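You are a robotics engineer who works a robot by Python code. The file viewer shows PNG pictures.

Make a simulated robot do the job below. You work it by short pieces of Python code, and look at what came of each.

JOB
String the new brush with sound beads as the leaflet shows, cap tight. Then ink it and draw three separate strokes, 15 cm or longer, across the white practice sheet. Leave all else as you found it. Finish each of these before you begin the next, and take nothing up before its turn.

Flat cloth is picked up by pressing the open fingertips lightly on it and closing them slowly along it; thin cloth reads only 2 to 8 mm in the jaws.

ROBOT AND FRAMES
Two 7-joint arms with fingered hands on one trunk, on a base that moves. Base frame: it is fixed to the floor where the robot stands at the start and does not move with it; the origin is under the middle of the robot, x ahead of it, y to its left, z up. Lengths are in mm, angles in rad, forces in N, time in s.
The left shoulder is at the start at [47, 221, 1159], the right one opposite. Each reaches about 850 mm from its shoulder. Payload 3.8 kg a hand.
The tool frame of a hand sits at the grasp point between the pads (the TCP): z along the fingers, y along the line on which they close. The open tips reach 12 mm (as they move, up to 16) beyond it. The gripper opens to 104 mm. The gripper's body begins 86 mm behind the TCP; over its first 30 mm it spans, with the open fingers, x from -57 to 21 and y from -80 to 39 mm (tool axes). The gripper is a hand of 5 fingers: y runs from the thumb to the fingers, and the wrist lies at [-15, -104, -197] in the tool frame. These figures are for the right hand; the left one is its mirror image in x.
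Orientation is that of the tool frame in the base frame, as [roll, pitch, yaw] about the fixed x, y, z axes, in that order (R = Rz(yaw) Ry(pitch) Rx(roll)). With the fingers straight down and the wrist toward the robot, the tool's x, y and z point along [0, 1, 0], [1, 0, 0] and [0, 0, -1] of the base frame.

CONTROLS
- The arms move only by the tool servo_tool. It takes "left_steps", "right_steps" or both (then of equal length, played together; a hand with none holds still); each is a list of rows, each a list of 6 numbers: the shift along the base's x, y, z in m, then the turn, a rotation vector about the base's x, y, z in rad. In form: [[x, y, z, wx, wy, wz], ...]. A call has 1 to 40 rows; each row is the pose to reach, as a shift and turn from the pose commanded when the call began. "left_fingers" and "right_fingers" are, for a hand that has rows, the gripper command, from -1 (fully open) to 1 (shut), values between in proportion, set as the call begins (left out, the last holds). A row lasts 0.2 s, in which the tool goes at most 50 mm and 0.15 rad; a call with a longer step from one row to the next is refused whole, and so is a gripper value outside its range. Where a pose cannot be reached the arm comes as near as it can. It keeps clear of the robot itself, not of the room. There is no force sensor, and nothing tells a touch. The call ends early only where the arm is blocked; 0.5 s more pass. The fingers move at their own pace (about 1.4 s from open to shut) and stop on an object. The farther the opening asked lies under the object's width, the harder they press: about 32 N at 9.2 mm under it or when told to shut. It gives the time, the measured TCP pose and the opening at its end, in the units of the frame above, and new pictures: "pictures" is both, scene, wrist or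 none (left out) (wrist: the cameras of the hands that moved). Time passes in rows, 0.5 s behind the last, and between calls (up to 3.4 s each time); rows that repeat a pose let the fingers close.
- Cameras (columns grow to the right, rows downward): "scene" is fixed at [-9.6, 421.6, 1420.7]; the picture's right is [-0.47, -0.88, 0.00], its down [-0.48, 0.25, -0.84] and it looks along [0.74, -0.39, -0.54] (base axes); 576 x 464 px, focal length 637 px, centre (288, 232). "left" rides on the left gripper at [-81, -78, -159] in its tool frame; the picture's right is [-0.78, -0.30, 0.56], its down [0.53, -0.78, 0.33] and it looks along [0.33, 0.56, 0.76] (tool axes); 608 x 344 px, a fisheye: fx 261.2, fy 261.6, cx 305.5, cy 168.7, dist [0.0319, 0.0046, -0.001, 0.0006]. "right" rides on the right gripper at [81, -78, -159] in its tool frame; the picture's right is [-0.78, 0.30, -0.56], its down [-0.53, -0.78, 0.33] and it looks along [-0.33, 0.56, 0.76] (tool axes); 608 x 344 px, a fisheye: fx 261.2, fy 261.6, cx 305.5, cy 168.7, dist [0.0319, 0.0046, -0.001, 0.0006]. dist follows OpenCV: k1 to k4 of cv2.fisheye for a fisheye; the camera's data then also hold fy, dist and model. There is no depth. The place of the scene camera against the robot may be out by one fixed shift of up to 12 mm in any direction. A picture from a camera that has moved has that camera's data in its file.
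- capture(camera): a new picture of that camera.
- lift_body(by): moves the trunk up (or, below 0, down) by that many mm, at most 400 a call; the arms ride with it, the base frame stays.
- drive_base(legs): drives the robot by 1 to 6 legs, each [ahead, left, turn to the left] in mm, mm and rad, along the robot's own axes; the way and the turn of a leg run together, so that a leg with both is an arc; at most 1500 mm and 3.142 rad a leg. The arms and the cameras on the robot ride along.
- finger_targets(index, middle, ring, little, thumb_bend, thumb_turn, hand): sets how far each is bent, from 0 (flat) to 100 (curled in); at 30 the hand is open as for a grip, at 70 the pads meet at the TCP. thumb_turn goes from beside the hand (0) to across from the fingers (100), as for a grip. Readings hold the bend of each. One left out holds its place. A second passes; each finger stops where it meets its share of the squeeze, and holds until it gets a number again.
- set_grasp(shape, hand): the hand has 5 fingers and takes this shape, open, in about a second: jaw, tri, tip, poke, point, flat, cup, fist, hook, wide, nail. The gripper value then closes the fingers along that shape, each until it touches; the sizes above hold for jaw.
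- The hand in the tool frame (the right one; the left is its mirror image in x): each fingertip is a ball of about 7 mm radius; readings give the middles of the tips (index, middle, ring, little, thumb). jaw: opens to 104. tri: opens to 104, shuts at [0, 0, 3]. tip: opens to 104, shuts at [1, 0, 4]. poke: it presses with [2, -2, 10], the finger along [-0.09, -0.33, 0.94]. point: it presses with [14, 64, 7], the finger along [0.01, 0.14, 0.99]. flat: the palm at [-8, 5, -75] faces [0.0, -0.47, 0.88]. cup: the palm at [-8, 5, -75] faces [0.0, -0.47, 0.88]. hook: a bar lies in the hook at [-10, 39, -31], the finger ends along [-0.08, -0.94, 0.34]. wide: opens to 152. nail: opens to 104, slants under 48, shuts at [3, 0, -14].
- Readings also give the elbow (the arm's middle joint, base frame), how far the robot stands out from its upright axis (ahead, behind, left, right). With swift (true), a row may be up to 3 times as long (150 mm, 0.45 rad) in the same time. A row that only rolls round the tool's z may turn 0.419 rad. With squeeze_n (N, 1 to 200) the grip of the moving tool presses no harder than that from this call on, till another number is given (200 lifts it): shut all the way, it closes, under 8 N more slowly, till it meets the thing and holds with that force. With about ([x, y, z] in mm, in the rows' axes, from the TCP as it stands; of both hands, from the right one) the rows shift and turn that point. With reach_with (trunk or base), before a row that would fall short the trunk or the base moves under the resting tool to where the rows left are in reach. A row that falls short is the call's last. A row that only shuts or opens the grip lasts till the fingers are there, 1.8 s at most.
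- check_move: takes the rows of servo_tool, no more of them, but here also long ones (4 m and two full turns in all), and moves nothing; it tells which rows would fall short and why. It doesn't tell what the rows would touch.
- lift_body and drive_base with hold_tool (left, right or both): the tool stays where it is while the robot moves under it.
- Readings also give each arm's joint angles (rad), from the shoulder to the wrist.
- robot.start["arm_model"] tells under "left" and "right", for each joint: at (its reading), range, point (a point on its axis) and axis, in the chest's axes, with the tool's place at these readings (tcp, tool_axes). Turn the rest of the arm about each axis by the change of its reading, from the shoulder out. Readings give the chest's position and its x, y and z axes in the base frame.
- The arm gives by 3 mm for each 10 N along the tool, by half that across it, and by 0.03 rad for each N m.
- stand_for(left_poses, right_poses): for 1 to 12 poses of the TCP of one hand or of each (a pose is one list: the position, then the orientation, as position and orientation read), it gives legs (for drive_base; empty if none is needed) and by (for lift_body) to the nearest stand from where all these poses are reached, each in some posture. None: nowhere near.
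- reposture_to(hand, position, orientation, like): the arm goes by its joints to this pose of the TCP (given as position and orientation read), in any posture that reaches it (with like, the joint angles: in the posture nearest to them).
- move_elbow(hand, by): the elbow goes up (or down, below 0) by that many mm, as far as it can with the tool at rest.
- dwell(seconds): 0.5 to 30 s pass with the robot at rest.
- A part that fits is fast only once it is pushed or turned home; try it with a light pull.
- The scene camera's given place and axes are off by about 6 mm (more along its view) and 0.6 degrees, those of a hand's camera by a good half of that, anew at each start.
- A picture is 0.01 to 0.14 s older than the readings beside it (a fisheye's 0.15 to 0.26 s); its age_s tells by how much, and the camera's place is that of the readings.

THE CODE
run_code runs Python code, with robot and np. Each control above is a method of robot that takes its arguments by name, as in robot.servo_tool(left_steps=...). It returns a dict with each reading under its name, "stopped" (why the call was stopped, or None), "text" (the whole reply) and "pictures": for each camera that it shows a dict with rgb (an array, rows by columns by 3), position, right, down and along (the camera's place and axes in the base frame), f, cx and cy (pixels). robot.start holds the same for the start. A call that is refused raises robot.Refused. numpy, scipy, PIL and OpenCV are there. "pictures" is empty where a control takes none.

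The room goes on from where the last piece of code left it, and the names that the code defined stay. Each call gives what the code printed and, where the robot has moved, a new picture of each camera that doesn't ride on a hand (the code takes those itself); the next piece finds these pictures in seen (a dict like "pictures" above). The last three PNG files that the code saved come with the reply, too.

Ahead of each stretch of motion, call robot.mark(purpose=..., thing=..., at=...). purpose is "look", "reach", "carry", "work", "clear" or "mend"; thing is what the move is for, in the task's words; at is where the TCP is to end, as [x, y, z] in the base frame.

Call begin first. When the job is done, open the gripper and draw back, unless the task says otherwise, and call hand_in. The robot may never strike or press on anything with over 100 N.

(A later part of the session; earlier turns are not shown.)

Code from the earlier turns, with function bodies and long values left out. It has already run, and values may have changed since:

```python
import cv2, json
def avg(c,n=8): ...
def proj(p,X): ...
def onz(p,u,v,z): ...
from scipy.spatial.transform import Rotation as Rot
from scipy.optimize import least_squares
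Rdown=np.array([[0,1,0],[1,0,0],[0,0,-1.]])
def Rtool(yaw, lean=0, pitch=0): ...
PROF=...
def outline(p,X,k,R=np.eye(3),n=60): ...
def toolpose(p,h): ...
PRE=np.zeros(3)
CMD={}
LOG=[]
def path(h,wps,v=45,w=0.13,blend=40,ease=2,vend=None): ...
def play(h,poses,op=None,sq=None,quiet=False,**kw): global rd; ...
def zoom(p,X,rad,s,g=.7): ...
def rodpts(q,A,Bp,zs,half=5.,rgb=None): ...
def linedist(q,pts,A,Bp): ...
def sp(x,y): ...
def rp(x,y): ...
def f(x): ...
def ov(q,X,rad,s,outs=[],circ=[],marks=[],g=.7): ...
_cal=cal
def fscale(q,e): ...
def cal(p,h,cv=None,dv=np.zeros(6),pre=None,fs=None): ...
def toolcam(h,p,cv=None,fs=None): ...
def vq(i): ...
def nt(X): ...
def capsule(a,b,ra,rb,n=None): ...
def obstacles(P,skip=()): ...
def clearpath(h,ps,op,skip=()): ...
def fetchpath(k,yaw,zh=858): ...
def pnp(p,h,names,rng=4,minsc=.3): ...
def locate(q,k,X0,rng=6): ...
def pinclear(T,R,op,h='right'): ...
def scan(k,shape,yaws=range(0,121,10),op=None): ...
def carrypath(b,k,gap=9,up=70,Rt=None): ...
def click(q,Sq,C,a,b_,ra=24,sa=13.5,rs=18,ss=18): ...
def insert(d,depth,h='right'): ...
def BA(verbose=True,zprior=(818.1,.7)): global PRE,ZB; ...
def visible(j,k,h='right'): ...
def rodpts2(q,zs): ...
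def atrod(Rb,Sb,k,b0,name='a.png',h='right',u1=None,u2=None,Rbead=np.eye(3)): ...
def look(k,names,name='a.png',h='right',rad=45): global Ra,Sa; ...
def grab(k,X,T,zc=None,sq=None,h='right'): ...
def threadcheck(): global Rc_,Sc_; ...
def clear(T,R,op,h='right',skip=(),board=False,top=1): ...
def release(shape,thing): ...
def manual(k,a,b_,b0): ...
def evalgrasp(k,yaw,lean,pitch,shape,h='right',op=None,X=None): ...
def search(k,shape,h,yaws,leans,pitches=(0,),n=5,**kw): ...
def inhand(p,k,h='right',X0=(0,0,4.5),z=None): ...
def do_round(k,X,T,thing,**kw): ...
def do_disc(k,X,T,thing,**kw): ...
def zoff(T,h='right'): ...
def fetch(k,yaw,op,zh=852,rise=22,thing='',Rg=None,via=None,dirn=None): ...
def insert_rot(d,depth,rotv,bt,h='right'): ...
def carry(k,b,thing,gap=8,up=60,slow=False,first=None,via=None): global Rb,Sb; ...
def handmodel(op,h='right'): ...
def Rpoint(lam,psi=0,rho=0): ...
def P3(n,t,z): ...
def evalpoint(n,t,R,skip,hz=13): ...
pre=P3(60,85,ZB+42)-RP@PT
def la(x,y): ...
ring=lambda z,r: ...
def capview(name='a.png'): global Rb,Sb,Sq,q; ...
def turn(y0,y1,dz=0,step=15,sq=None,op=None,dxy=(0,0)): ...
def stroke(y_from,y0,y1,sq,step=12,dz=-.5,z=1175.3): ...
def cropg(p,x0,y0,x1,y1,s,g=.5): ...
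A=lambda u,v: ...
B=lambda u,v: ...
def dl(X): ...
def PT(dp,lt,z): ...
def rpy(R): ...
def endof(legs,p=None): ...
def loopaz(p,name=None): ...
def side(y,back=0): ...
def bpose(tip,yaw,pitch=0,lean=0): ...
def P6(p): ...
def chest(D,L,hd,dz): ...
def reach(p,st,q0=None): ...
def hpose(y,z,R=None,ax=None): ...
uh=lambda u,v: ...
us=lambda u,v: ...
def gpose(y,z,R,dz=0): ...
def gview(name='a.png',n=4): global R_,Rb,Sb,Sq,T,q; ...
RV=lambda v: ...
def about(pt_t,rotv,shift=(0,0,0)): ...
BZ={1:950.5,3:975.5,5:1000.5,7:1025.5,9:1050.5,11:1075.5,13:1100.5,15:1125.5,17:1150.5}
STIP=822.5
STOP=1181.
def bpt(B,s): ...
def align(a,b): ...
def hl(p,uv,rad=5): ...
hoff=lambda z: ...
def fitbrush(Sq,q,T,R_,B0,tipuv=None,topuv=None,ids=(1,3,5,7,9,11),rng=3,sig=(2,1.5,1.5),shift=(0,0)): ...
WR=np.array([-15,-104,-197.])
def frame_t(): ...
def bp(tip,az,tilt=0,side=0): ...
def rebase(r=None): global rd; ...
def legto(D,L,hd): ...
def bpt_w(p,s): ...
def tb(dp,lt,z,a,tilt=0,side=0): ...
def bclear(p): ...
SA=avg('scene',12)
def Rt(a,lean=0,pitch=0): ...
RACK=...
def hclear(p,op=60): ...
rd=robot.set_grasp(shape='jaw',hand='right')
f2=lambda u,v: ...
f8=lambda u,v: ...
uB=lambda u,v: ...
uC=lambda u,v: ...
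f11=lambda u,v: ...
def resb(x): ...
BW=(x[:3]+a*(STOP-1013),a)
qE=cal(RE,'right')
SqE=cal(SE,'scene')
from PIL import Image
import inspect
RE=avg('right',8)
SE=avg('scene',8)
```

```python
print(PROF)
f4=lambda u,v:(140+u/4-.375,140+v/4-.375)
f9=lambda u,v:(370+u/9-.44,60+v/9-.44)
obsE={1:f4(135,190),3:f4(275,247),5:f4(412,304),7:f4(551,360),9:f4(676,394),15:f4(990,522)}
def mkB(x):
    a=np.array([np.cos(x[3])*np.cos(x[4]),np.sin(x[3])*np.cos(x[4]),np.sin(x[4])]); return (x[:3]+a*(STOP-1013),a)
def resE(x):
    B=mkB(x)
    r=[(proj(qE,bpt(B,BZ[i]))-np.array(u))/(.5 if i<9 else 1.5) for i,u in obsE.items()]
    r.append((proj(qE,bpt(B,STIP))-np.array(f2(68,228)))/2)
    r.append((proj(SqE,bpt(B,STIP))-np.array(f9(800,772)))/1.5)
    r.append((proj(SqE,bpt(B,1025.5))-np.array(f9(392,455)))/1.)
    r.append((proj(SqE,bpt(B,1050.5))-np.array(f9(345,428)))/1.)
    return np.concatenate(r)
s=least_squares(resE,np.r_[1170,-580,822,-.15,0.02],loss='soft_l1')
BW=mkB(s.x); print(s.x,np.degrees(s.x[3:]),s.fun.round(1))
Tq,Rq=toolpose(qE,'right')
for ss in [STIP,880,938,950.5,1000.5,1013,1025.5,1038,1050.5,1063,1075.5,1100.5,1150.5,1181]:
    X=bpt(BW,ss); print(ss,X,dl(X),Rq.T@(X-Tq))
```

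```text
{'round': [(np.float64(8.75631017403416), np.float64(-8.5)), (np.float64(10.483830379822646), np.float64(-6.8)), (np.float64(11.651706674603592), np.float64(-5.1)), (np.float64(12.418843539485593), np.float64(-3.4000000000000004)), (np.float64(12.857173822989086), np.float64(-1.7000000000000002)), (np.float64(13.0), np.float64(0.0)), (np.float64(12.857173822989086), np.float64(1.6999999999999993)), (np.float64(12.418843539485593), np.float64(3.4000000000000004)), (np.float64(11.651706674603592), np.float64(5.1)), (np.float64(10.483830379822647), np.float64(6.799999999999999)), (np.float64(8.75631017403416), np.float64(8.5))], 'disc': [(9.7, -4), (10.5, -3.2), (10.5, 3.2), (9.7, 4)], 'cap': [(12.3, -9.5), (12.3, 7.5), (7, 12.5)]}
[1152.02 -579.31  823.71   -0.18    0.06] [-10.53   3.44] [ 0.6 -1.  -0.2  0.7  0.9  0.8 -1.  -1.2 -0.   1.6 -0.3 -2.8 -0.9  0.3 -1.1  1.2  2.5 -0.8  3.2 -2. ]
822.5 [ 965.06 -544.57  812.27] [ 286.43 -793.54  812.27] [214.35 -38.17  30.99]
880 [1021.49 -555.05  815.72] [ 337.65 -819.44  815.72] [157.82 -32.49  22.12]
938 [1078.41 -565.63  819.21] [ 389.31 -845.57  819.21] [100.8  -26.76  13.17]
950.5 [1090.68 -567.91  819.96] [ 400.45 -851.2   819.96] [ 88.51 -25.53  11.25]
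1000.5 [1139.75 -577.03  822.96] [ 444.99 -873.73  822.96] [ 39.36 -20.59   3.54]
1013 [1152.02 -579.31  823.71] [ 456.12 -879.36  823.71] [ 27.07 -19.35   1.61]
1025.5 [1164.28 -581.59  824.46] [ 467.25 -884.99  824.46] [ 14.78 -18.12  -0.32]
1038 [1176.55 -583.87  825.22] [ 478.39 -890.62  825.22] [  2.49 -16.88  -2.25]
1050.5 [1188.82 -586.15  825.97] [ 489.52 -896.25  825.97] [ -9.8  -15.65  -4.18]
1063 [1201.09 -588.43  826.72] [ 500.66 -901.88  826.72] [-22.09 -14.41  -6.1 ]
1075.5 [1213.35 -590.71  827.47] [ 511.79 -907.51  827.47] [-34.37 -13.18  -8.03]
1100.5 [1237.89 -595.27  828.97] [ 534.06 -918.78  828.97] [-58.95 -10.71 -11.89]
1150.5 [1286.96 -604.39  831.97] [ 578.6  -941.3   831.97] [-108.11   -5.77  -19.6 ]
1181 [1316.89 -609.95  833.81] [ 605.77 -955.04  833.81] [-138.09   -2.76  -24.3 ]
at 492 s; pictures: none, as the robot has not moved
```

```python
seenk=set()
for h,T0,R0,T,R,r in LOG:
    for hh in('left','right'):
        k=(hh,r.get(hh+'_shape'),tuple(np.round(np.array(r.get(hh+'_bend'))/3).astype(int)))
        if k in seenk: continue
        seenk.add(k)
        if r.get(hh+'_shape') in('fingers','jaw','hook','fist','wide','tri'):
            print(r['clock'],hh,r[hh+'_shape'],r[hh+'_opening'],r[hh+'_bend'],r[hh+'_fingertips'])
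for z in (803,812,818,822,826):
    print(z,[dl(onz(qE,*f4(u,v),z))[:2].round(0) for u,v in[(760,628),(800,650),(1010,572),(815,758),(950,560)]])
```

```text
5.2 left jaw 103.7 [30.0, 30.0, 30.0, 30.0, 30.0, 97.0] [[-6.3, 57.6, 3.3], [11.5, 58.9, 4.3], [28.6, 60.0, -0.3], [42.7, 57.4, -18.9], [0.0, -58.2, 2.2]]
197.2 left fingers 104.7 [29.0, 100.0, 100.0, 100.0, 30.0, 96.0] [[-13.1, 58.5, 1.7], [8.5, -6.8, -58.2], [24.7, -10.2, -62.8], [37.1, -10.4, -67.1], [-4.4, -60.0, 1.0]]
205.3 left fingers 105.2 [28.0, 100.0, 100.0, 100.0, 30.0, 96.0] [[-15.6, 59.5, 2.3], [8.5, -6.8, -58.2], [24.7, -10.2, -62.8], [37.1, -10.4, -67.1], [-4.4, -60.0, 1.0]]
281.5 right tri 37.7 [56.0, 56.0, 95.0, 97.0, 55.0, 100.0] [[7.9, 25.7, 4.7], [-8.5, 24.7, 4.1], [-25.0, -7.1, -55.7], [-35.7, -9.3, -61.8], [0.3, -26.3, 3.8]]
283.3 right tri 20.1 [64.0, 63.0, 99.0, 100.0, 62.0, 100.0] [[9.5, 14.9, 4.1], [-9.3, 15.9, 3.8], [-25.0, -7.0, -61.6], [-36.2, -7.6, -67.2], [0.7, -17.0, 3.3]]
293.2 right tri 22.2 [62.0, 62.0, 100.0, 100.0, 61.0, 100.0] [[9.0, 17.3, 4.0], [-9.4, 18.3, 4.2], [-25.2, -3.9, -66.6], [-37.5, -6.0, -71.2], [0.1, -19.3, 3.1]]
296.1 right tri 42.2 [54.0, 54.0, 95.0, 96.0, 54.0, 100.0] [[9.1, 27.5, 4.6], [-9.7, 28.2, 3.7], [-25.2, -7.1, -55.0], [-36.3, -9.2, -62.2], [-0.2, -29.3, 2.7]]
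297.6 right tri 21.1 [63.0, 64.0, 95.0, 96.0, 60.0, 100.0] [[9.7, 17.2, 2.8], [-9.5, 14.1, 3.6], [-25.2, -7.1, -55.0], [-36.3, -9.2, -62.2], [0.5, -21.0, 2.8]]
301.5 right tri 18.5 [63.0, 66.0, 100.0, 100.0, 62.0, 100.0] [[7.8, 14.9, 4.5], [-8.9, 13.5, 3.0], [-25.3, -4.0, -66.3], [-37.4, -5.5, -70.6], [-0.4, -18.3, 2.8]]
317.5 right tri 19.7 [62.0, 64.0, 95.0, 97.0, 62.0, 100.0] [[9.3, 16.8, 4.1], [-9.3, 16.2, 3.4], [-25.1, -7.6, -56.0], [-36.6, -7.5, -62.1], [-0.2, -18.0, 2.9]]
336.9 right tri 17.5 [63.0, 65.0, 96.0, 97.0, 62.0, 100.0] [[9.7, 15.3, 3.7], [-9.0, 15.3, 3.0], [-24.6, -7.2, -57.1], [-36.1, -7.5, -63.2], [-0.4, -17.3, 3.6]]
347.0 right tri 19.5 [64.0, 65.0, 97.0, 98.0, 61.0, 100.0] [[8.3, 15.0, 4.3], [-8.1, 14.1, 3.1], [-25.5, -6.7, -58.7], [-35.9, -7.8, -64.5], [-0.7, -18.9, 1.8]]
357.0 right tri 18.0 [65.0, 65.0, 95.0, 96.0, 60.0, 100.0] [[7.6, 13.3, 4.2], [-8.8, 13.8, 4.1], [-25.0, -7.0, -55.7], [-36.8, -8.4, -61.8], [0.4, -22.7, 2.8]]
372.0 right tri 18.0 [64.0, 65.0, 100.0, 100.0, 61.0, 100.0] [[9.5, 15.1, 4.0], [-9.1, 14.2, 4.6], [-24.3, -5.0, -66.0], [-36.8, -4.6, -70.6], [-0.4, -18.0, 3.2]]
383.3 right tri 0.0 [69.0, 72.0, 100.0, 100.0, 71.0, 100.0] [[10.0, 5.7, 4.6], [-8.9, -0.4, 1.7], [-25.6, -6.4, -64.7], [-36.1, -7.1, -70.2], [1.9, 2.2, 1.1]]
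385.7 right tri 0.0 [71.0, 74.0, 100.0, 100.0, 73.0, 100.0] [[7.7, 3.1, 3.8], [-10.6, -4.9, -0.8], [-25.6, -4.6, -65.1], [-37.1, -5.2, -70.2], [0.4, 7.2, -2.0]]
388.5 right tri 45.8 [52.0, 52.0, 95.0, 96.0, 53.0, 100.0] [[7.6, 30.2, 3.5], [-8.9, 29.7, 4.2], [-24.9, -6.9, -55.3], [-36.0, -8.0, -62.2], [-0.4, -31.1, 3.7]]
392.4 right tri 13.3 [64.0, 63.0, 100.0, 100.0, 65.0, 100.0] [[9.2, 15.9, 4.4], [-5.0, 15.9, 4.0], [-25.6, -3.8, -65.5], [-36.6, -7.2, -70.5], [-5.0, -15.3, 3.0]]
394.1 right tri 0.2 [65.0, 72.0, 95.0, 96.0, 70.0, 100.0] [[9.4, 8.6, 4.6], [-9.4, 0.5, 2.8], [-25.0, -6.7, -55.1], [-35.5, -8.2, -62.3], [2.2, 2.2, 1.3]]
413.7 right tri 45.6 [53.0, 52.0, 95.0, 96.0, 53.0, 100.0] [[8.5, 30.4, 2.8], [-9.2, 30.5, 3.6], [-24.6, -6.9, -55.2], [-36.6, -7.7, -61.6], [-0.1, -30.4, 3.1]]
415.7 right tri 13.1 [70.0, 72.0, 97.0, 98.0, 80.0, 100.0] [[7.8, 9.4, 1.5], [-9.6, 1.9, 0.5], [-24.7, -6.9, -57.8], [-35.8, -8.0, -64.5], [0.8, -2.8, -2.8]]
426.5 right tri 0.1 [74.0, 76.0, 100.0, 100.0, 79.0, 100.0] [[6.7, -5.2, -1.0], [-10.2, -9.7, -2.5], [-25.1, -4.3, -66.5], [-36.8, -5.7, -71.4], [0.9, 19.8, -8.2]]
430.3 right hook 39.9 [59.0, 53.0, 58.0, 67.0, 76.0, 13.0] [[8.2, 32.9, -15.9], [-10.1, 37.5, -10.3], [-28.5, 31.3, -16.0], [-46.8, 21.2, -29.8], [49.2, 49.2, -42.3]]
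431.7 right hook 19.0 [81.0, 89.0, 80.0, 75.0, 76.0, 13.0] [[7.8, 12.0, -33.1], [-10.0, 3.7, -43.3], [-26.7, 7.0, -34.7], [-44.4, 12.2, -35.9], [49.7, 48.1, -41.7]]
437.6 right fingers 61.4 [93.0, 95.0, 95.0, 93.0, 81.0, 10.0] [[5.0, -15.0, -45.3], [-10.3, -12.8, -48.1], [-23.6, -18.2, -55.0], [-36.4, -13.1, -55.9], [38.3, 53.3, -44.8]]
439.1 right fingers 60.7 [94.0, 96.0, 96.0, 93.0, 81.0, 11.0] [[5.4, -14.3, -45.9], [-9.2, -12.7, -51.6], [-24.0, -15.9, -56.7], [-36.5, -13.9, -55.4], [39.1, 53.7, -45.3]]
442.2 right fingers 59.2 [94.0, 97.0, 98.0, 93.0, 81.0, 11.0] [[5.2, -11.4, -47.5], [-8.5, -11.9, -53.3], [-24.2, -13.9, -59.7], [-36.5, -13.9, -55.4], [40.4, 54.7, -45.6]]
477.2 right fingers 53.9 [100.0, 100.0, 100.0, 94.0, 81.0, 13.0] [[5.5, -5.2, -58.6], [-9.1, -6.6, -57.1], [-25.1, -8.8, -62.3], [-36.5, -13.9, -55.4], [40.3, 53.1, -44.1]]
482.4 right jaw 58.8 [47.0, 47.0, 47.0, 47.0, 49.0, 100.0] [[5.9, 36.3, 4.6], [-10.7, 37.2, 4.0], [-26.7, 37.5, 0.3], [-43.1, 39.5, -11.2], [-0.4, -37.6, 3.0]]
484.3 right jaw 40.4 [54.0, 54.0, 53.0, 53.0, 55.0, 100.0] [[6.1, 27.8, 3.6], [-10.5, 28.0, 4.2], [-26.9, 28.7, 0.9], [-42.7, 30.8, -11.3], [-0.3, -29.0, 2.3]]
485.7 right jaw 37.0 [55.0, 56.0, 56.0, 56.0, 56.0, 100.0] [[6.3, 26.1, 4.2], [-11.8, 24.3, 3.7], [-27.4, 25.9, -0.1], [-42.8, 28.0, -11.1], [-0.1, -27.0, 3.0]]
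487.1 right jaw 11.1 [67.0, 65.0, 67.0, 69.0, 61.0, 100.0] [[6.0, 9.9, 4.6], [-11.2, 12.0, 6.4], [-28.2, 10.4, 1.1], [-42.8, 9.8, -11.9], [0.6, -23.7, 3.7]]
488.9 right jaw 0.0 [78.0, 75.0, 72.0, 71.0, 87.0, 100.0] [[4.8, -19.6, -6.8], [-9.9, -8.6, -1.9], [-27.2, -0.4, -1.0], [-41.6, 6.5, -11.8], [-1.6, 23.4, -13.9]]
491.4 right jaw 41.6 [56.0, 56.0, 54.0, 55.0, 53.0, 100.0] [[6.0, 25.1, 4.3], [-11.1, 26.2, 3.4], [-28.3, 27.7, -0.4], [-41.7, 29.2, -12.8], [0.1, -31.3, 2.5]]
803 [array([ 514., -952.]), array([ 523., -960.]), array([ 586., -959.]), array([ 525., -988.]), array([ 567., -950.])]
812 [array([ 509., -948.]), array([ 518., -956.]), array([ 578., -955.]), array([ 519., -982.]), array([ 560., -947.])]
818 [array([ 506., -946.]), array([ 515., -953.]), array([ 572., -952.]), array([ 516., -979.]), array([ 555., -944.])]
822 [array([ 504., -944.]), array([ 512., -951.]), array([ 569., -950.]), array([ 513., -976.]), array([ 552., -943.])]
826 [array([ 502., -942.]), array([ 510., -949.]), array([ 565., -949.]), array([ 511., -974.]), array([ 548., -941.])]
at 492 s; pictures: none, as the robot has not moved
```

```python
for h,T0,R0,T,R,r in LOG[-9:]:
    print(r['clock'],h,T0,T,np.degrees(Rot.from_matrix(R0@Rdown.T).as_euler('ZXY')).round(1),r['right_opening'],r['right_fingertips'])
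pics=[k for k,v in globals().items() if isinstance(v,dict) and 'rgb' in v]
print(pics[-40:])
```

```text
439.1 right [ 790.36  120.49 1166.61] [ 794.2  120.3 1165.3] [130.2  78.7 174.5] 60.7 [[5.4, -14.3, -45.9], [-9.2, -12.7, -51.6], [-24.0, -15.9, -56.7], [-36.5, -13.9, -55.4], [39.1, 53.7, -45.3]]
442.2 right [ 789.79  122.6  1307.64] [ 793.   121.5 1308.7] [ 124.7   77.7 -179.9] 59.2 [[5.2, -11.4, -47.5], [-8.5, -11.9, -53.3], [-24.2, -13.9, -59.7], [-36.5, -13.9, -55.4], [40.4, 54.7, -45.6]]
477.2 right [1135.45 -445.67 1275.83] [1135.  -447.5 1274.6] [ 174.3   74.3 -166.9] 53.9 [[5.5, -5.2, -58.6], [-9.1, -6.6, -57.1], [-25.1, -8.8, -62.3], [-36.5, -13.9, -55.4], [40.3, 53.1, -44.1]]
482.4 right [1075.88 -518.89  985.  ] [1075.5 -520.4  984. ] [78.3  0.  10. ] 58.8 [[5.9, 36.3, 4.6], [-10.7, 37.2, 4.0], [-26.7, 37.5, 0.3], [-43.1, 39.5, -11.2], [-0.4, -37.6, 3.0]]
484.3 right [1177.52 -528.77  863.24] [1179.7 -528.3  862.2] [75.  11.5  9. ] 40.4 [[6.1, 27.8, 3.6], [-10.5, 28.0, 4.2], [-26.9, 28.7, 0.9], [-42.7, 30.8, -11.3], [-0.3, -29.0, 2.3]]
485.7 right [1178.16 -526.91  818.62] [1178.9 -527.4  819.9] [75.2 11.5  7. ] 37.0 [[6.3, 26.1, 4.2], [-11.8, 24.3, 3.7], [-27.4, 25.9, -0.1], [-42.8, 28.0, -11.1], [-0.1, -27.0, 3.0]]
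487.1 right [1178.16 -526.91  818.62] [1179.  -527.1  820.3] [75.2 11.5  7. ] 11.1 [[6.0, 9.9, 4.6], [-11.2, 12.0, 6.4], [-28.2, 10.4, 1.1], [-42.8, 9.8, -11.9], [0.6, -23.7, 3.7]]
488.9 right [1178.16 -526.91  836.62] [1179.  -528.8  838. ] [75.2 11.5  7. ] 0.0 [[4.8, -19.6, -6.8], [-9.9, -8.6, -1.9], [-27.2, -0.4, -1.0], [-41.6, 6.5, -11.8], [-1.6, 23.4, -13.9]]
491.4 right [1184.65 -568.41  818.92] [1186.7 -570.7  818.4] [71.7  3.5 14. ] 41.6 [[6.0, 25.1, 4.3], [-11.1, 26.2, 3.4], [-28.3, 27.7, -0.4], [-41.7, 29.2, -12.8], [0.1, -31.3, 2.5]]
['Sc_', 'Sq8', 'Lq', 'Sq_', 'Lq_', 'Lp', 'Sp', 'La', 'q0', 'Sq1', 'RV1', 'qa', 'qb', 'Sq2', 'Sref', 'Rp', 'Sr', 'Sref2', 'RG0', 'SG0', 'Lb', 'RA', 'SA', 'qA', 'RB', 'SB', 'qB', 'SqB', 'RC', 'SC', 'qC', 'qI', 'RD', 'SD', 'qD', 'SqD', 'RE', 'qE', 'SE', 'SqE']
at 492 s; pictures: none, as the robot has not moved
```

```python
print(len(RACK),RACK.min(0),RACK.max(0)); print(np.unique(RACK[:,:2].round(-1),axis=0)[:40].tolist())
print('now',hclear(CMD['right'],41),dl(CMD['right'][0]+CMD['right'][1]@WR))
# tack
for z in (803,810,815,820): print(z,onz(qE,*f4(460,450),z),onz(qE,*f4(428,432),z))
def jaw_tips(op):
    o=op/2; return np.array([[6,o+7,4.2],[-11,o+7,4],[-27.5,o+8,.3],[-42.5,o+9.5,-12],[0,-o-7.5,3]])
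def gpose(st,lean,pitch,op,yaw=79.5,dy=0):
    R=Rtool(yaw,lean,pitch); X=bpt(BW,st); best=None
    for zb in np.arange(0,-20,-.25):
        T=X-R@np.array([0,dy,zb]); low=(jaw_tips(op)@R.T+T)[:,2].min()
        if low<810.3: break
        best=(T,R,zb)
    return best
for st,lean,pitch in [(1038,-3.5,-14),(1038,0,-14),(1038,3,-14),(1038,3,-17),(1047.5,5,-14),(1047.5,8,-14),(1022.5,-3,-14),(997.5,-5,-8),(997.5,-5,-4),(997.5,-8,-10)]:
    T,R,zb=gpose(st,lean,pitch,20); a=R.T@BW[1]
    print(st,lean,pitch,'zb',zb,'z at little',round(zb+a[2]/a[0]*-42,1),'wrist',dl(T+R@WR).round(0),hclear((T,R),20))
Image.fromarray(cropg(SE,340,0,500,120,7,.7)).save('b.png')
```

```text
1604 [  330. -1100.   805.] [ 890. -960. 1385.]
[[330.0, -1100.0], [330.0, -1080.0], [330.0, -1070.0], [330.0, -1060.0], [330.0, -1040.0], [330.0, -1020.0], [330.0, -1010.0], [330.0, -1000.0], [330.0, -980.0], [330.0, -960.0], [340.0, -1100.0], [340.0, -1080.0], [340.0, -1070.0], [340.0, -1060.0], [340.0, -1040.0], [340.0, -1020.0], [340.0, -1010.0], [340.0, -1000.0], [340.0, -980.0], [340.0, -960.0], [360.0, -1100.0], [360.0, -1080.0], [360.0, -1070.0], [360.0, -1060.0], [360.0, -1040.0], [360.0, -1020.0], [360.0, -1010.0], [360.0, -1000.0], [360.0, -980.0], [360.0, -960.0], [380.0, -1100.0], [380.0, -1080.0], [380.0, -1070.0], [380.0, -1060.0], [380.0, -1040.0], [380.0, -1020.0], [380.0, -1010.0], [380.0, -1000.0], [380.0, -980.0], [380.0, -960.0]]
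now [(137, 'easel', 'palm'), (-21, 'rack', 'wrist'), (-3, 'felt', 'index')] [ 483.45 -937.89 1033.91]
803 [1157.05 -601.71  803.  ] [1150.4  -599.26  803.  ]
810 [1155.21 -601.    810.  ] [1148.8  -598.64  810.  ]
815 [1153.9 -600.5  815. ] [1147.66 -598.2   815.  ]
820 [1152.59 -600.    820.  ] [1146.52 -597.76  820.  ]
1038 -3.5 -14 zb -6.25 z at little -11.2 wrist [ 479. -952. 1034.] [(137, 'easel', 'palm'), (-30, 'rack', 'wrist'), (0, 'felt', 'index')]
1038 0 -14 zb -6.75 z at little -9.2 wrist [ 467. -946. 1035.] [(134, 'easel', 'palm'), (-24, 'rack', 'wrist'), (0, 'felt', 'index')]
1038 3 -14 zb -6.5 z at little -6.8 wrist [ 457. -941. 1036.] [(131, 'easel', 'palm'), (-15, 'rack', 'wrist'), (0, 'felt', 'index')]
1038 3 -17 zb -5.75 z at little -6.1 wrist [ 462. -931. 1039.] [(128, 'easel', 'palm'), (-9, 'rack', 'wrist'), (0, 'felt', 'index')]
1047.5 5 -14 zb -7.0 z at little -5.9 wrist [ 459. -942. 1036.] [(136, 'easel', 'palm'), (-17, 'rack', 'wrist'), (0, 'felt', 'index')]
1047.5 8 -14 zb -6.75 z at little -3.5 wrist [ 449. -937. 1036.] [(133, 'easel', 'palm'), (-7, 'rack', 'wrist'), (0, 'felt', 'index')]
1022.5 -3 -14 zb -5.5 z at little -10.1 wrist [ 463. -944. 1034.] [(124, 'easel', 'palm'), (-20, 'rack', 'wrist'), (0, 'felt', 'index')]
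997.5 -5 -8 zb -5.25 z at little -11.4 wrist [ 437. -955. 1025.] [(113, 'easel', 'index'), (-5, 'rack', 'wrist'), (0, 'felt', 'index')]
997.5 -5 -4 zb -6.25 z at little -12.5 wrist [ 430. -968. 1018.] [(117, 'easel', 'index'), (0, 'rack', 'wrist'), (0, 'felt', 'index')]
997.5 -8 -10 zb -4.0 z at little -12.4 wrist [ 450. -954. 1027.] [(114, 'easel', 'index'), (-17, 'rack', 'wrist'), (0, 'felt', 'index')]
at 492 s; pictures: b.png
```

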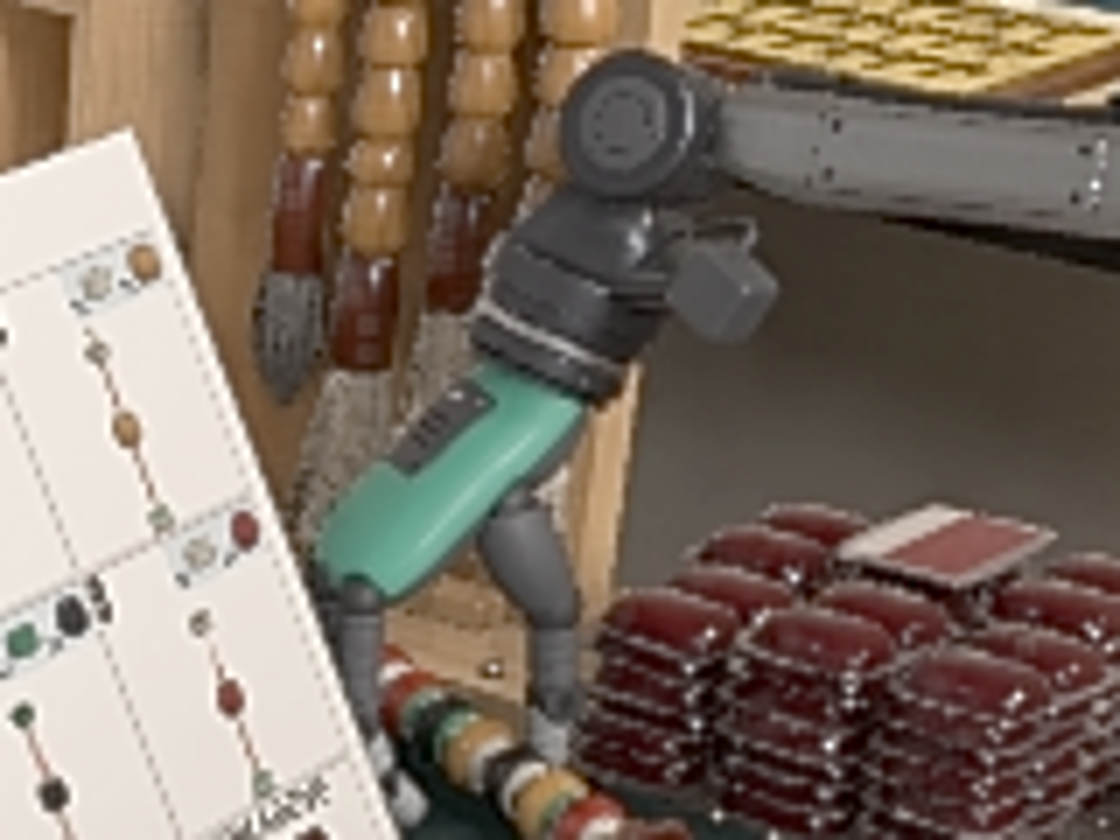

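```python
Tr,Rr=toolpose(RE,'right'); print(Tr,rd['right_position'])
tips=np.array(rd['right_fingertips'])@Rr.T+Tr
im=cropg(RE,140,140,440,330,4,.7).copy()
def circ(im,q,X,r,col,x0=140,y0=140,s=4):
    d=X-q['position']; n=d/np.linalg.norm(d); e1=np.cross(n,[0,0,1.]); e1/=np.linalg.norm(e1); e2=np.cross(n,e1); a=np.linspace(0,2*np.pi,40)
    uv=proj(q,X+r*(np.cos(a)[:,None]*e1+np.sin(a)[:,None]*e2)); cv2.polylines(im,[np.int32(((uv-[x0,y0])+.5)*s*16)],True,col,1,cv2.LINE_AA,4)
for X in tips: circ(im,qE,X,7,(255,255,0))
for i in BZ: circ(im,qE,bpt(BW,BZ[i]),13,(0,255,255))
Image.fromarray(im).save('a.png')
for ss in [938,1013,1025.5,1038,1050.5,1075.5]: print(ss,Rr.T@(bpt(BW,ss)-Tr))
print(tips)
```

```text
[1184.35 -570.11  819.18] [1186.7, -570.7, 818.4]
938 [101.83 -26.28  13.5 ]
1013 [ 28.08 -18.92   2.01]
1025.5 [ 15.79 -17.69   0.1 ]
1038 [  3.5  -16.46  -1.82]
1050.5 [ -8.79 -15.23  -3.73]
1075.5 [-33.37 -12.78  -7.56]
[[1185.28 -545.93  809.24]
 [1201.93 -550.04  808.73]
 [1219.19 -553.19  810.92]
 [1234.02 -553.32  821.67]
 [1174.92 -599.59  824.47]]
at 492 s; pictures: a.png
```

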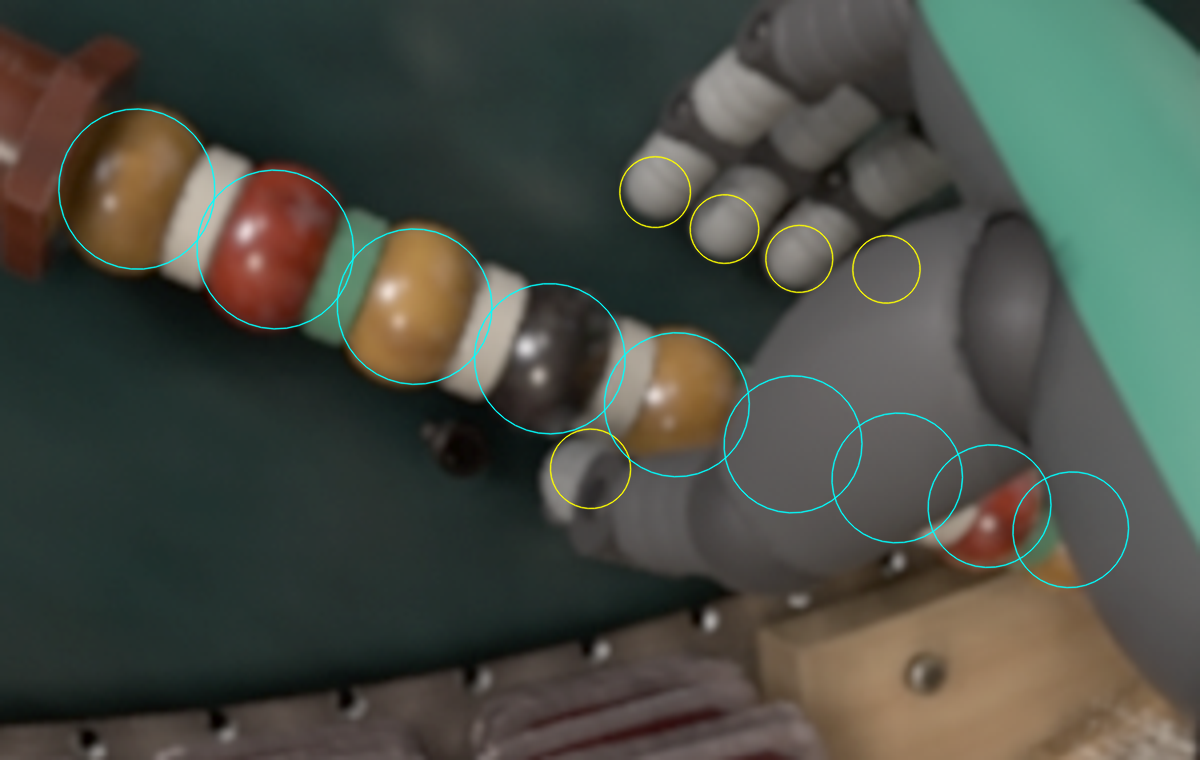

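```python
T1,R1,zb=gpose(1038,0.5,-14.5,22,yaw=79.0); print(T1,zb,dl(T1+R1@WR),hclear((T1,R1),22))
robot.mark(purpose='mend',thing='brush',at=T1.tolist())
T1c=T1+np.array([0,1.0,0])
r=play('right',path('right',[(T1c+[0,0,2.5],R1)],v=7,w=.05,ease=1))
r=play('right',[(T1c+[0,0,1.],R1),(T1c,R1)],op=23)
RF=avg('right',8); qF=cal(RF,'right') if False else None
print(r['right_fingertips'],r['right_bend'])
Image.fromarray(cropg(RF,140,140,440,330,4,.7)).save('a.png')
SF=avg('scene',8); Image.fromarray(cropg(SF,340,0,500,160,6,.7)).save('b.png')
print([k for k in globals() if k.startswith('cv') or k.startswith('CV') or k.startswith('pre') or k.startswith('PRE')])
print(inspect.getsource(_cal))
```

```text
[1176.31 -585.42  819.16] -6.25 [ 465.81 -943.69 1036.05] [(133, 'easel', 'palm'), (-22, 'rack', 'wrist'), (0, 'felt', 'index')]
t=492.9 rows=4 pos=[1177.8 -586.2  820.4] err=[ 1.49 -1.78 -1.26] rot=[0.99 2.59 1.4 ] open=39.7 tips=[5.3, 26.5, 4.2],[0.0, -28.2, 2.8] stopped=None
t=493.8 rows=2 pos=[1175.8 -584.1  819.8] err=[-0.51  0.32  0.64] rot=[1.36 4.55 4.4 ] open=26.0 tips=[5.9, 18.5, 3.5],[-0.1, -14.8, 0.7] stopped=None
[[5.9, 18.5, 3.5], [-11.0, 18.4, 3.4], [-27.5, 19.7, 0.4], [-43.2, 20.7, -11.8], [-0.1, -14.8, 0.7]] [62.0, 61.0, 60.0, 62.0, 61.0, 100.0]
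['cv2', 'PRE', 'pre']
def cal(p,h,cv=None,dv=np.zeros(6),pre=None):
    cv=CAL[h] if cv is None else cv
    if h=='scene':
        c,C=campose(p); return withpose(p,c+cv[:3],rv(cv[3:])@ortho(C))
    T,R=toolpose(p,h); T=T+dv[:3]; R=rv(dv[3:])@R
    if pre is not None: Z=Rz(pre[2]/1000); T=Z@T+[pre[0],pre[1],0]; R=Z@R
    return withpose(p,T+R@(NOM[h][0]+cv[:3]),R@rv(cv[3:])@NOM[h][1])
at 495 s; pictures: scene, a.png, b.png
```

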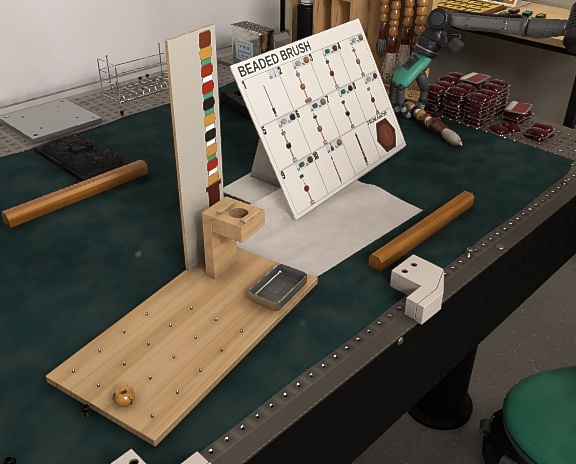

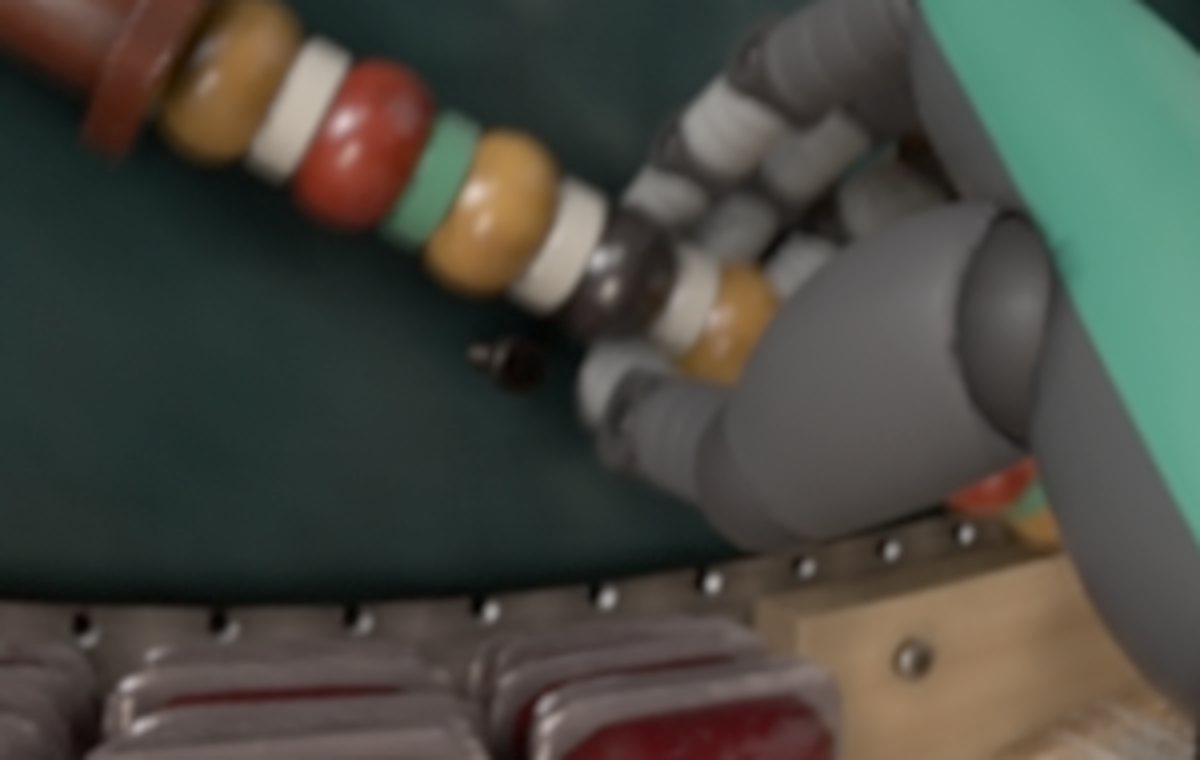

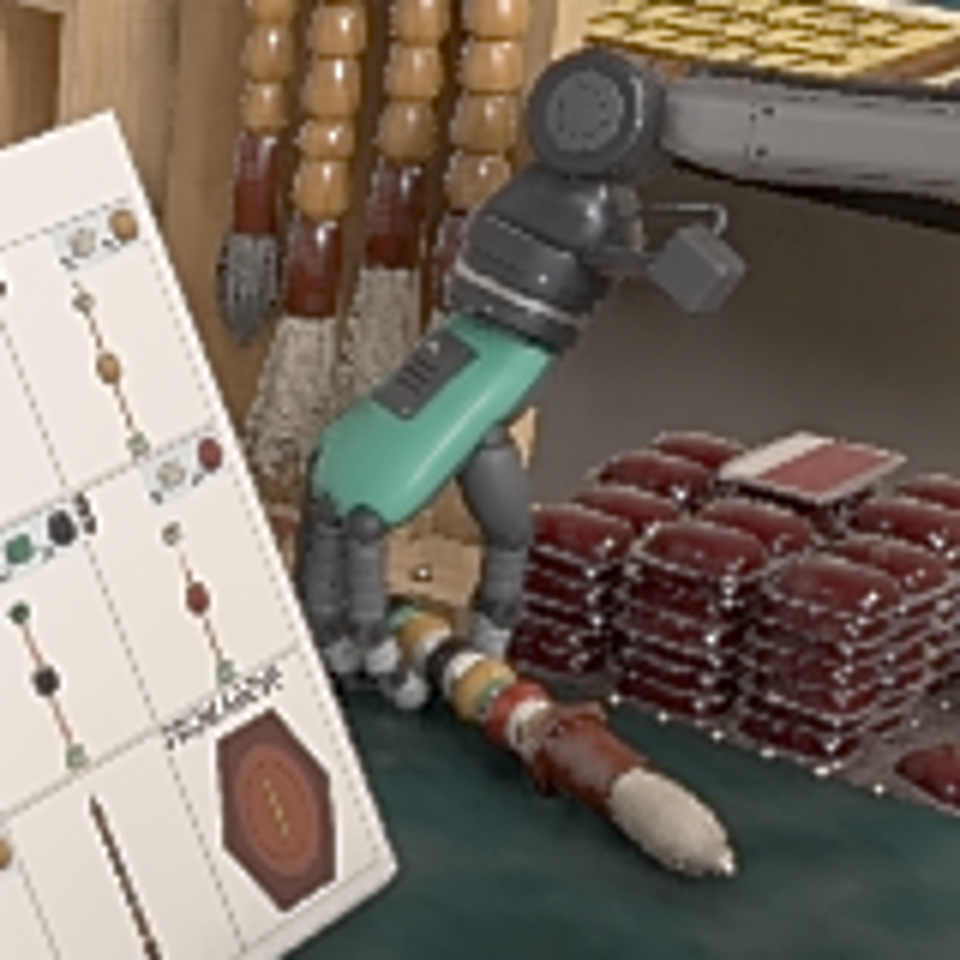

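```python
print(PRE,pre)
# same calibration as qE
for nm,pp in (('none',None),('PRE',PRE),('pre',pre)):
    try: print(nm,cal(RE,'right',pre=pp)['position']-qE['position'])
    except Exception as e: print(nm,e)
Image.fromarray(cropg(RF,0,0,608,344,2,.7)).save('a.png')
Image.fromarray(cropg(SF,370,60,490,170,9,.7)).save('b.png')
```

```text
[-0.87 -0.14 -0.06] [700.12 189.52 868.41]
none [0. 0. 0.]
PRE [-0.91 -0.2   0.  ]
pre [ 752.99 1239.95   -0.  ]
at 495 s; pictures: a.png, b.png
```

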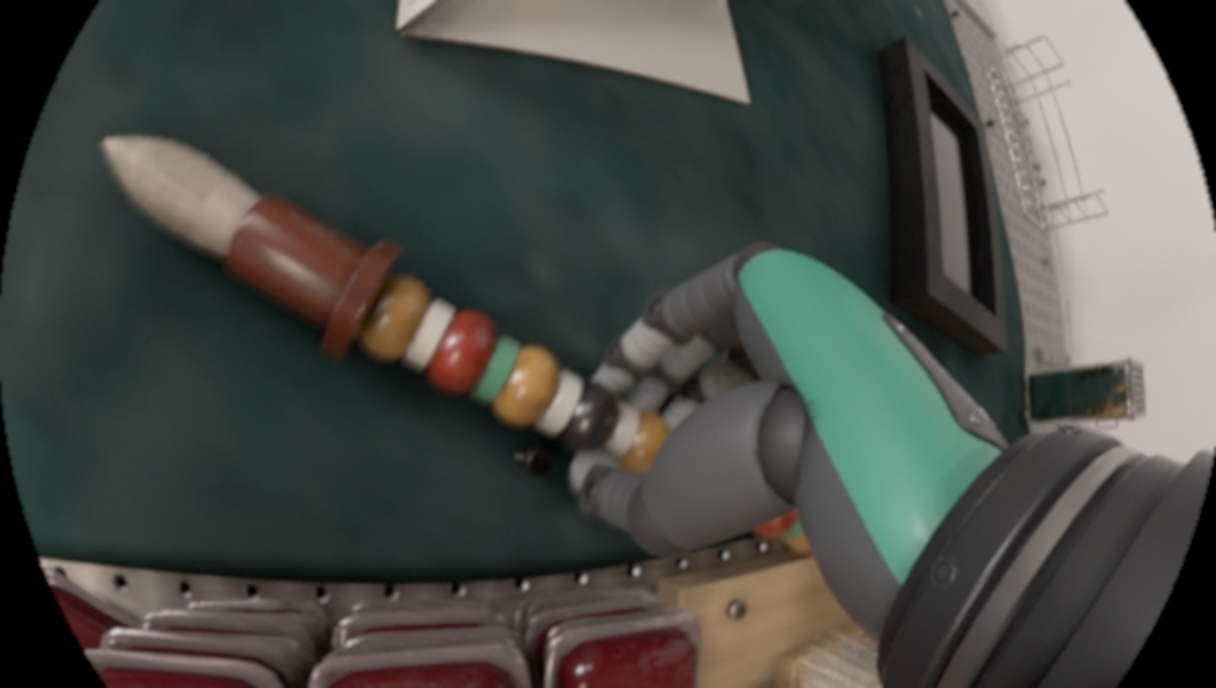

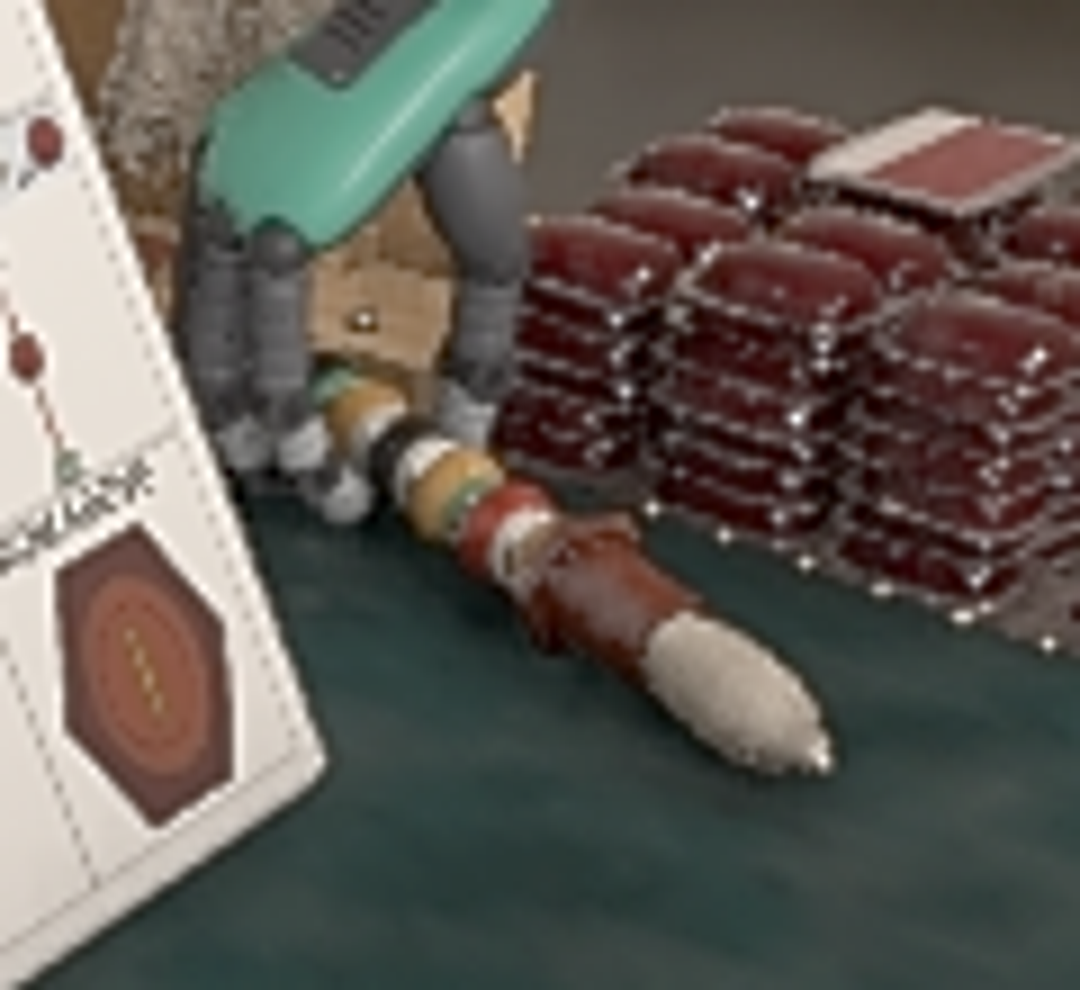

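```python
qF=cal(RF,'right'); SqF=cal(SF,'scene')
obsF={1:f4(230,80),3:f4(363,145),5:f4(492,213),7:f4(618,277),9:f4(728,326),15:f4(985,470),17:f4(1050,500)}
def fitl(q,Sq,ob,tq,tS,extra,x0,wt={}):
    def res(x):
        B=mkB(x)
        r=[(proj(q,bpt(B,BZ[i]))-np.array(u))/wt.get(i,.5) for i,u in ob.items()]
        if tq is not None: r.append((proj(q,bpt(B,STIP))-np.array(tq))/1.5)
        if tS is not None: r.append((proj(Sq,bpt(B,STIP))-np.array(tS))/1.5)
        for ss,uv in extra: r.append((proj(Sq,bpt(B,ss))-np.array(uv))/1.)
        return np.concatenate(r)
    s=least_squares(res,x0,loss='soft_l1'); print(s.x,np.degrees(s.x[3:]),s.fun.round(1)); return mkB(s.x)
BW=fitl(qF,SqF,obsF,f2(103,144),f9(828,765),[(1025.5,f9(408,455)),(1050.5,f9(365,420))],np.r_[1152,-580,823,-.15,0.03],{9:1.5,15:3,17:3})
Tr,Rr=toolpose(RF,'right')
for ss in [STIP,938,1013,1025.5,1038,1050.5,1063,1075.5,1181]: print(ss,dl(bpt(BW,ss)),Rr.T@(bpt(BW,ss)-Tr))
tips=np.array(rd['right_fingertips'])@Rr.T+Tr; print(tips)
im=cropg(RF,140,140,440,330,4,.7).copy()
for X in tips: circ(im,qF,X,7,(255,255,0))
for i in BZ: circ(im,qF,bpt(BW,BZ[i]),13,(0,255,255))
Image.fromarray(im).save('a.png')
im=cropg(SF,370,60,490,170,9,.7).copy()
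for X in tips: circ(im,SqF,X,7,(255,255,0),370,60,9)
for i in BZ: circ(im,SqF,bpt(BW,BZ[i]),13,(0,255,255),370,60,9)
Image.fromarray(im).save('b.png')
```

```text
[1152.28 -580.72  821.54   -0.11    0.04] [-6.47  2.46] [ 0.2 -2.4  0.2  0.9  0.5  0.7 -1.5 -0.4 -0.2  0.8  0.8 -1.2  1.1 -1.1 -0.3  0.   0.6  0.8  0.7  0.   0.3 -0. ]
822.5 [ 280.48 -807.11  813.38] [213.52 -11.31   7.46]
938 [ 386.88 -851.78  818.33] [98.39 -4.56  1.13]
1013 [ 455.97 -880.78  821.54] [23.63 -0.17 -2.99]
1025.5 [ 467.49 -885.62  822.08] [11.17  0.56 -3.67]
1038 [ 479.   -890.45  822.61] [-1.29  1.29 -4.36]
1050.5 [ 490.52 -895.29  823.15] [-13.75   2.03  -5.04]
1063 [ 502.03 -900.12  823.69] [-26.21   2.76  -5.73]
1075.5 [ 513.55 -904.95  824.22] [-38.66   3.49  -6.41]
1181 [ 610.73 -945.75  828.74] [-143.83    9.66  -12.2 ]
[[1172.76 -567.78  810.68]
 [1189.37 -570.94  810.87]
 [1205.94 -571.97  813.53]
 [1222.06 -570.88  825.16]
 [1172.86 -599.88  821.73]]
at 495 s; pictures: a.png, b.png
```

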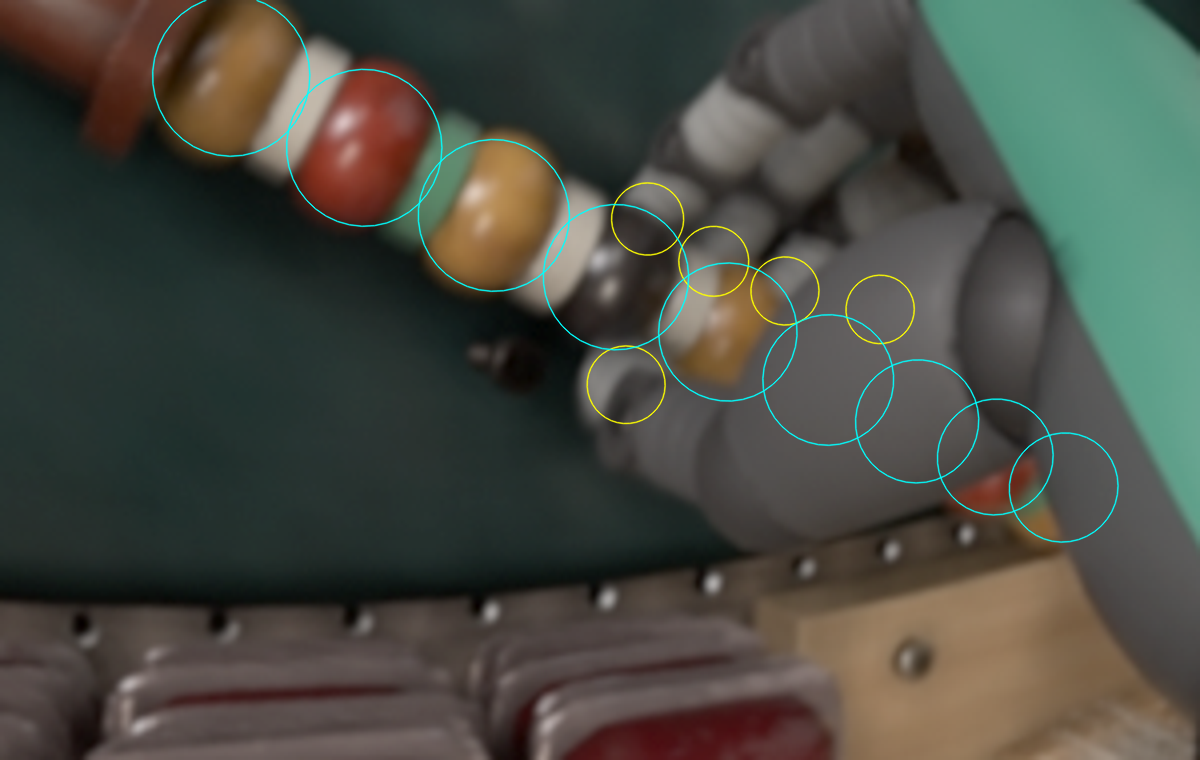

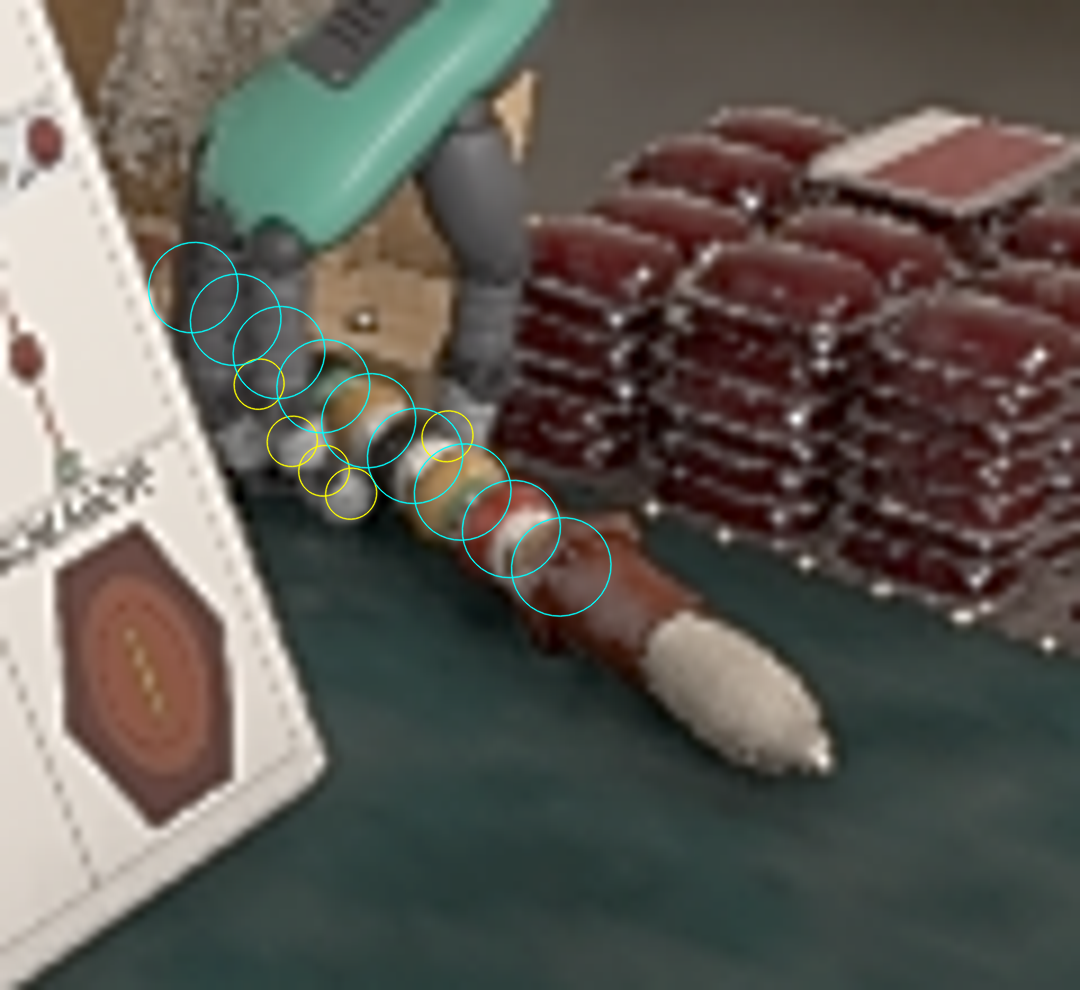

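```python
for i in range(3):
    c=robot.capture(camera='right'); print({k:v for k,v in c.items() if k.startswith('right_') and k in('right_position','right_opening','right_fingertips','right_bend')}, c.get('clock'))
print(c['text'][:600])
```

```text
{} None
{} None
{} None
taken
at 495 s; pictures: none, as the robot has not moved
```

```python
out=[]
for Rp_,q_,ys in((RE,qE,[(-31.3,2.5),(-29.3,3)]),(RF,qF,[(-14.8,.7),(-19.5,3)])):
    Tr,Rr=toolpose(Rp_,'right'); im=cropg(Rp_,240,205,330,290,9,.7).copy()
    for (y_,z_),col in zip(ys,[(255,255,0),(0,255,255)]): circ(im,q_,Tr+Rr@[0,y_,z_],7,col,240,205,9)
    out.append(im)
Image.fromarray(np.hstack(out)).save('a.png')
```

```text
at 495 s; pictures: a.png
```

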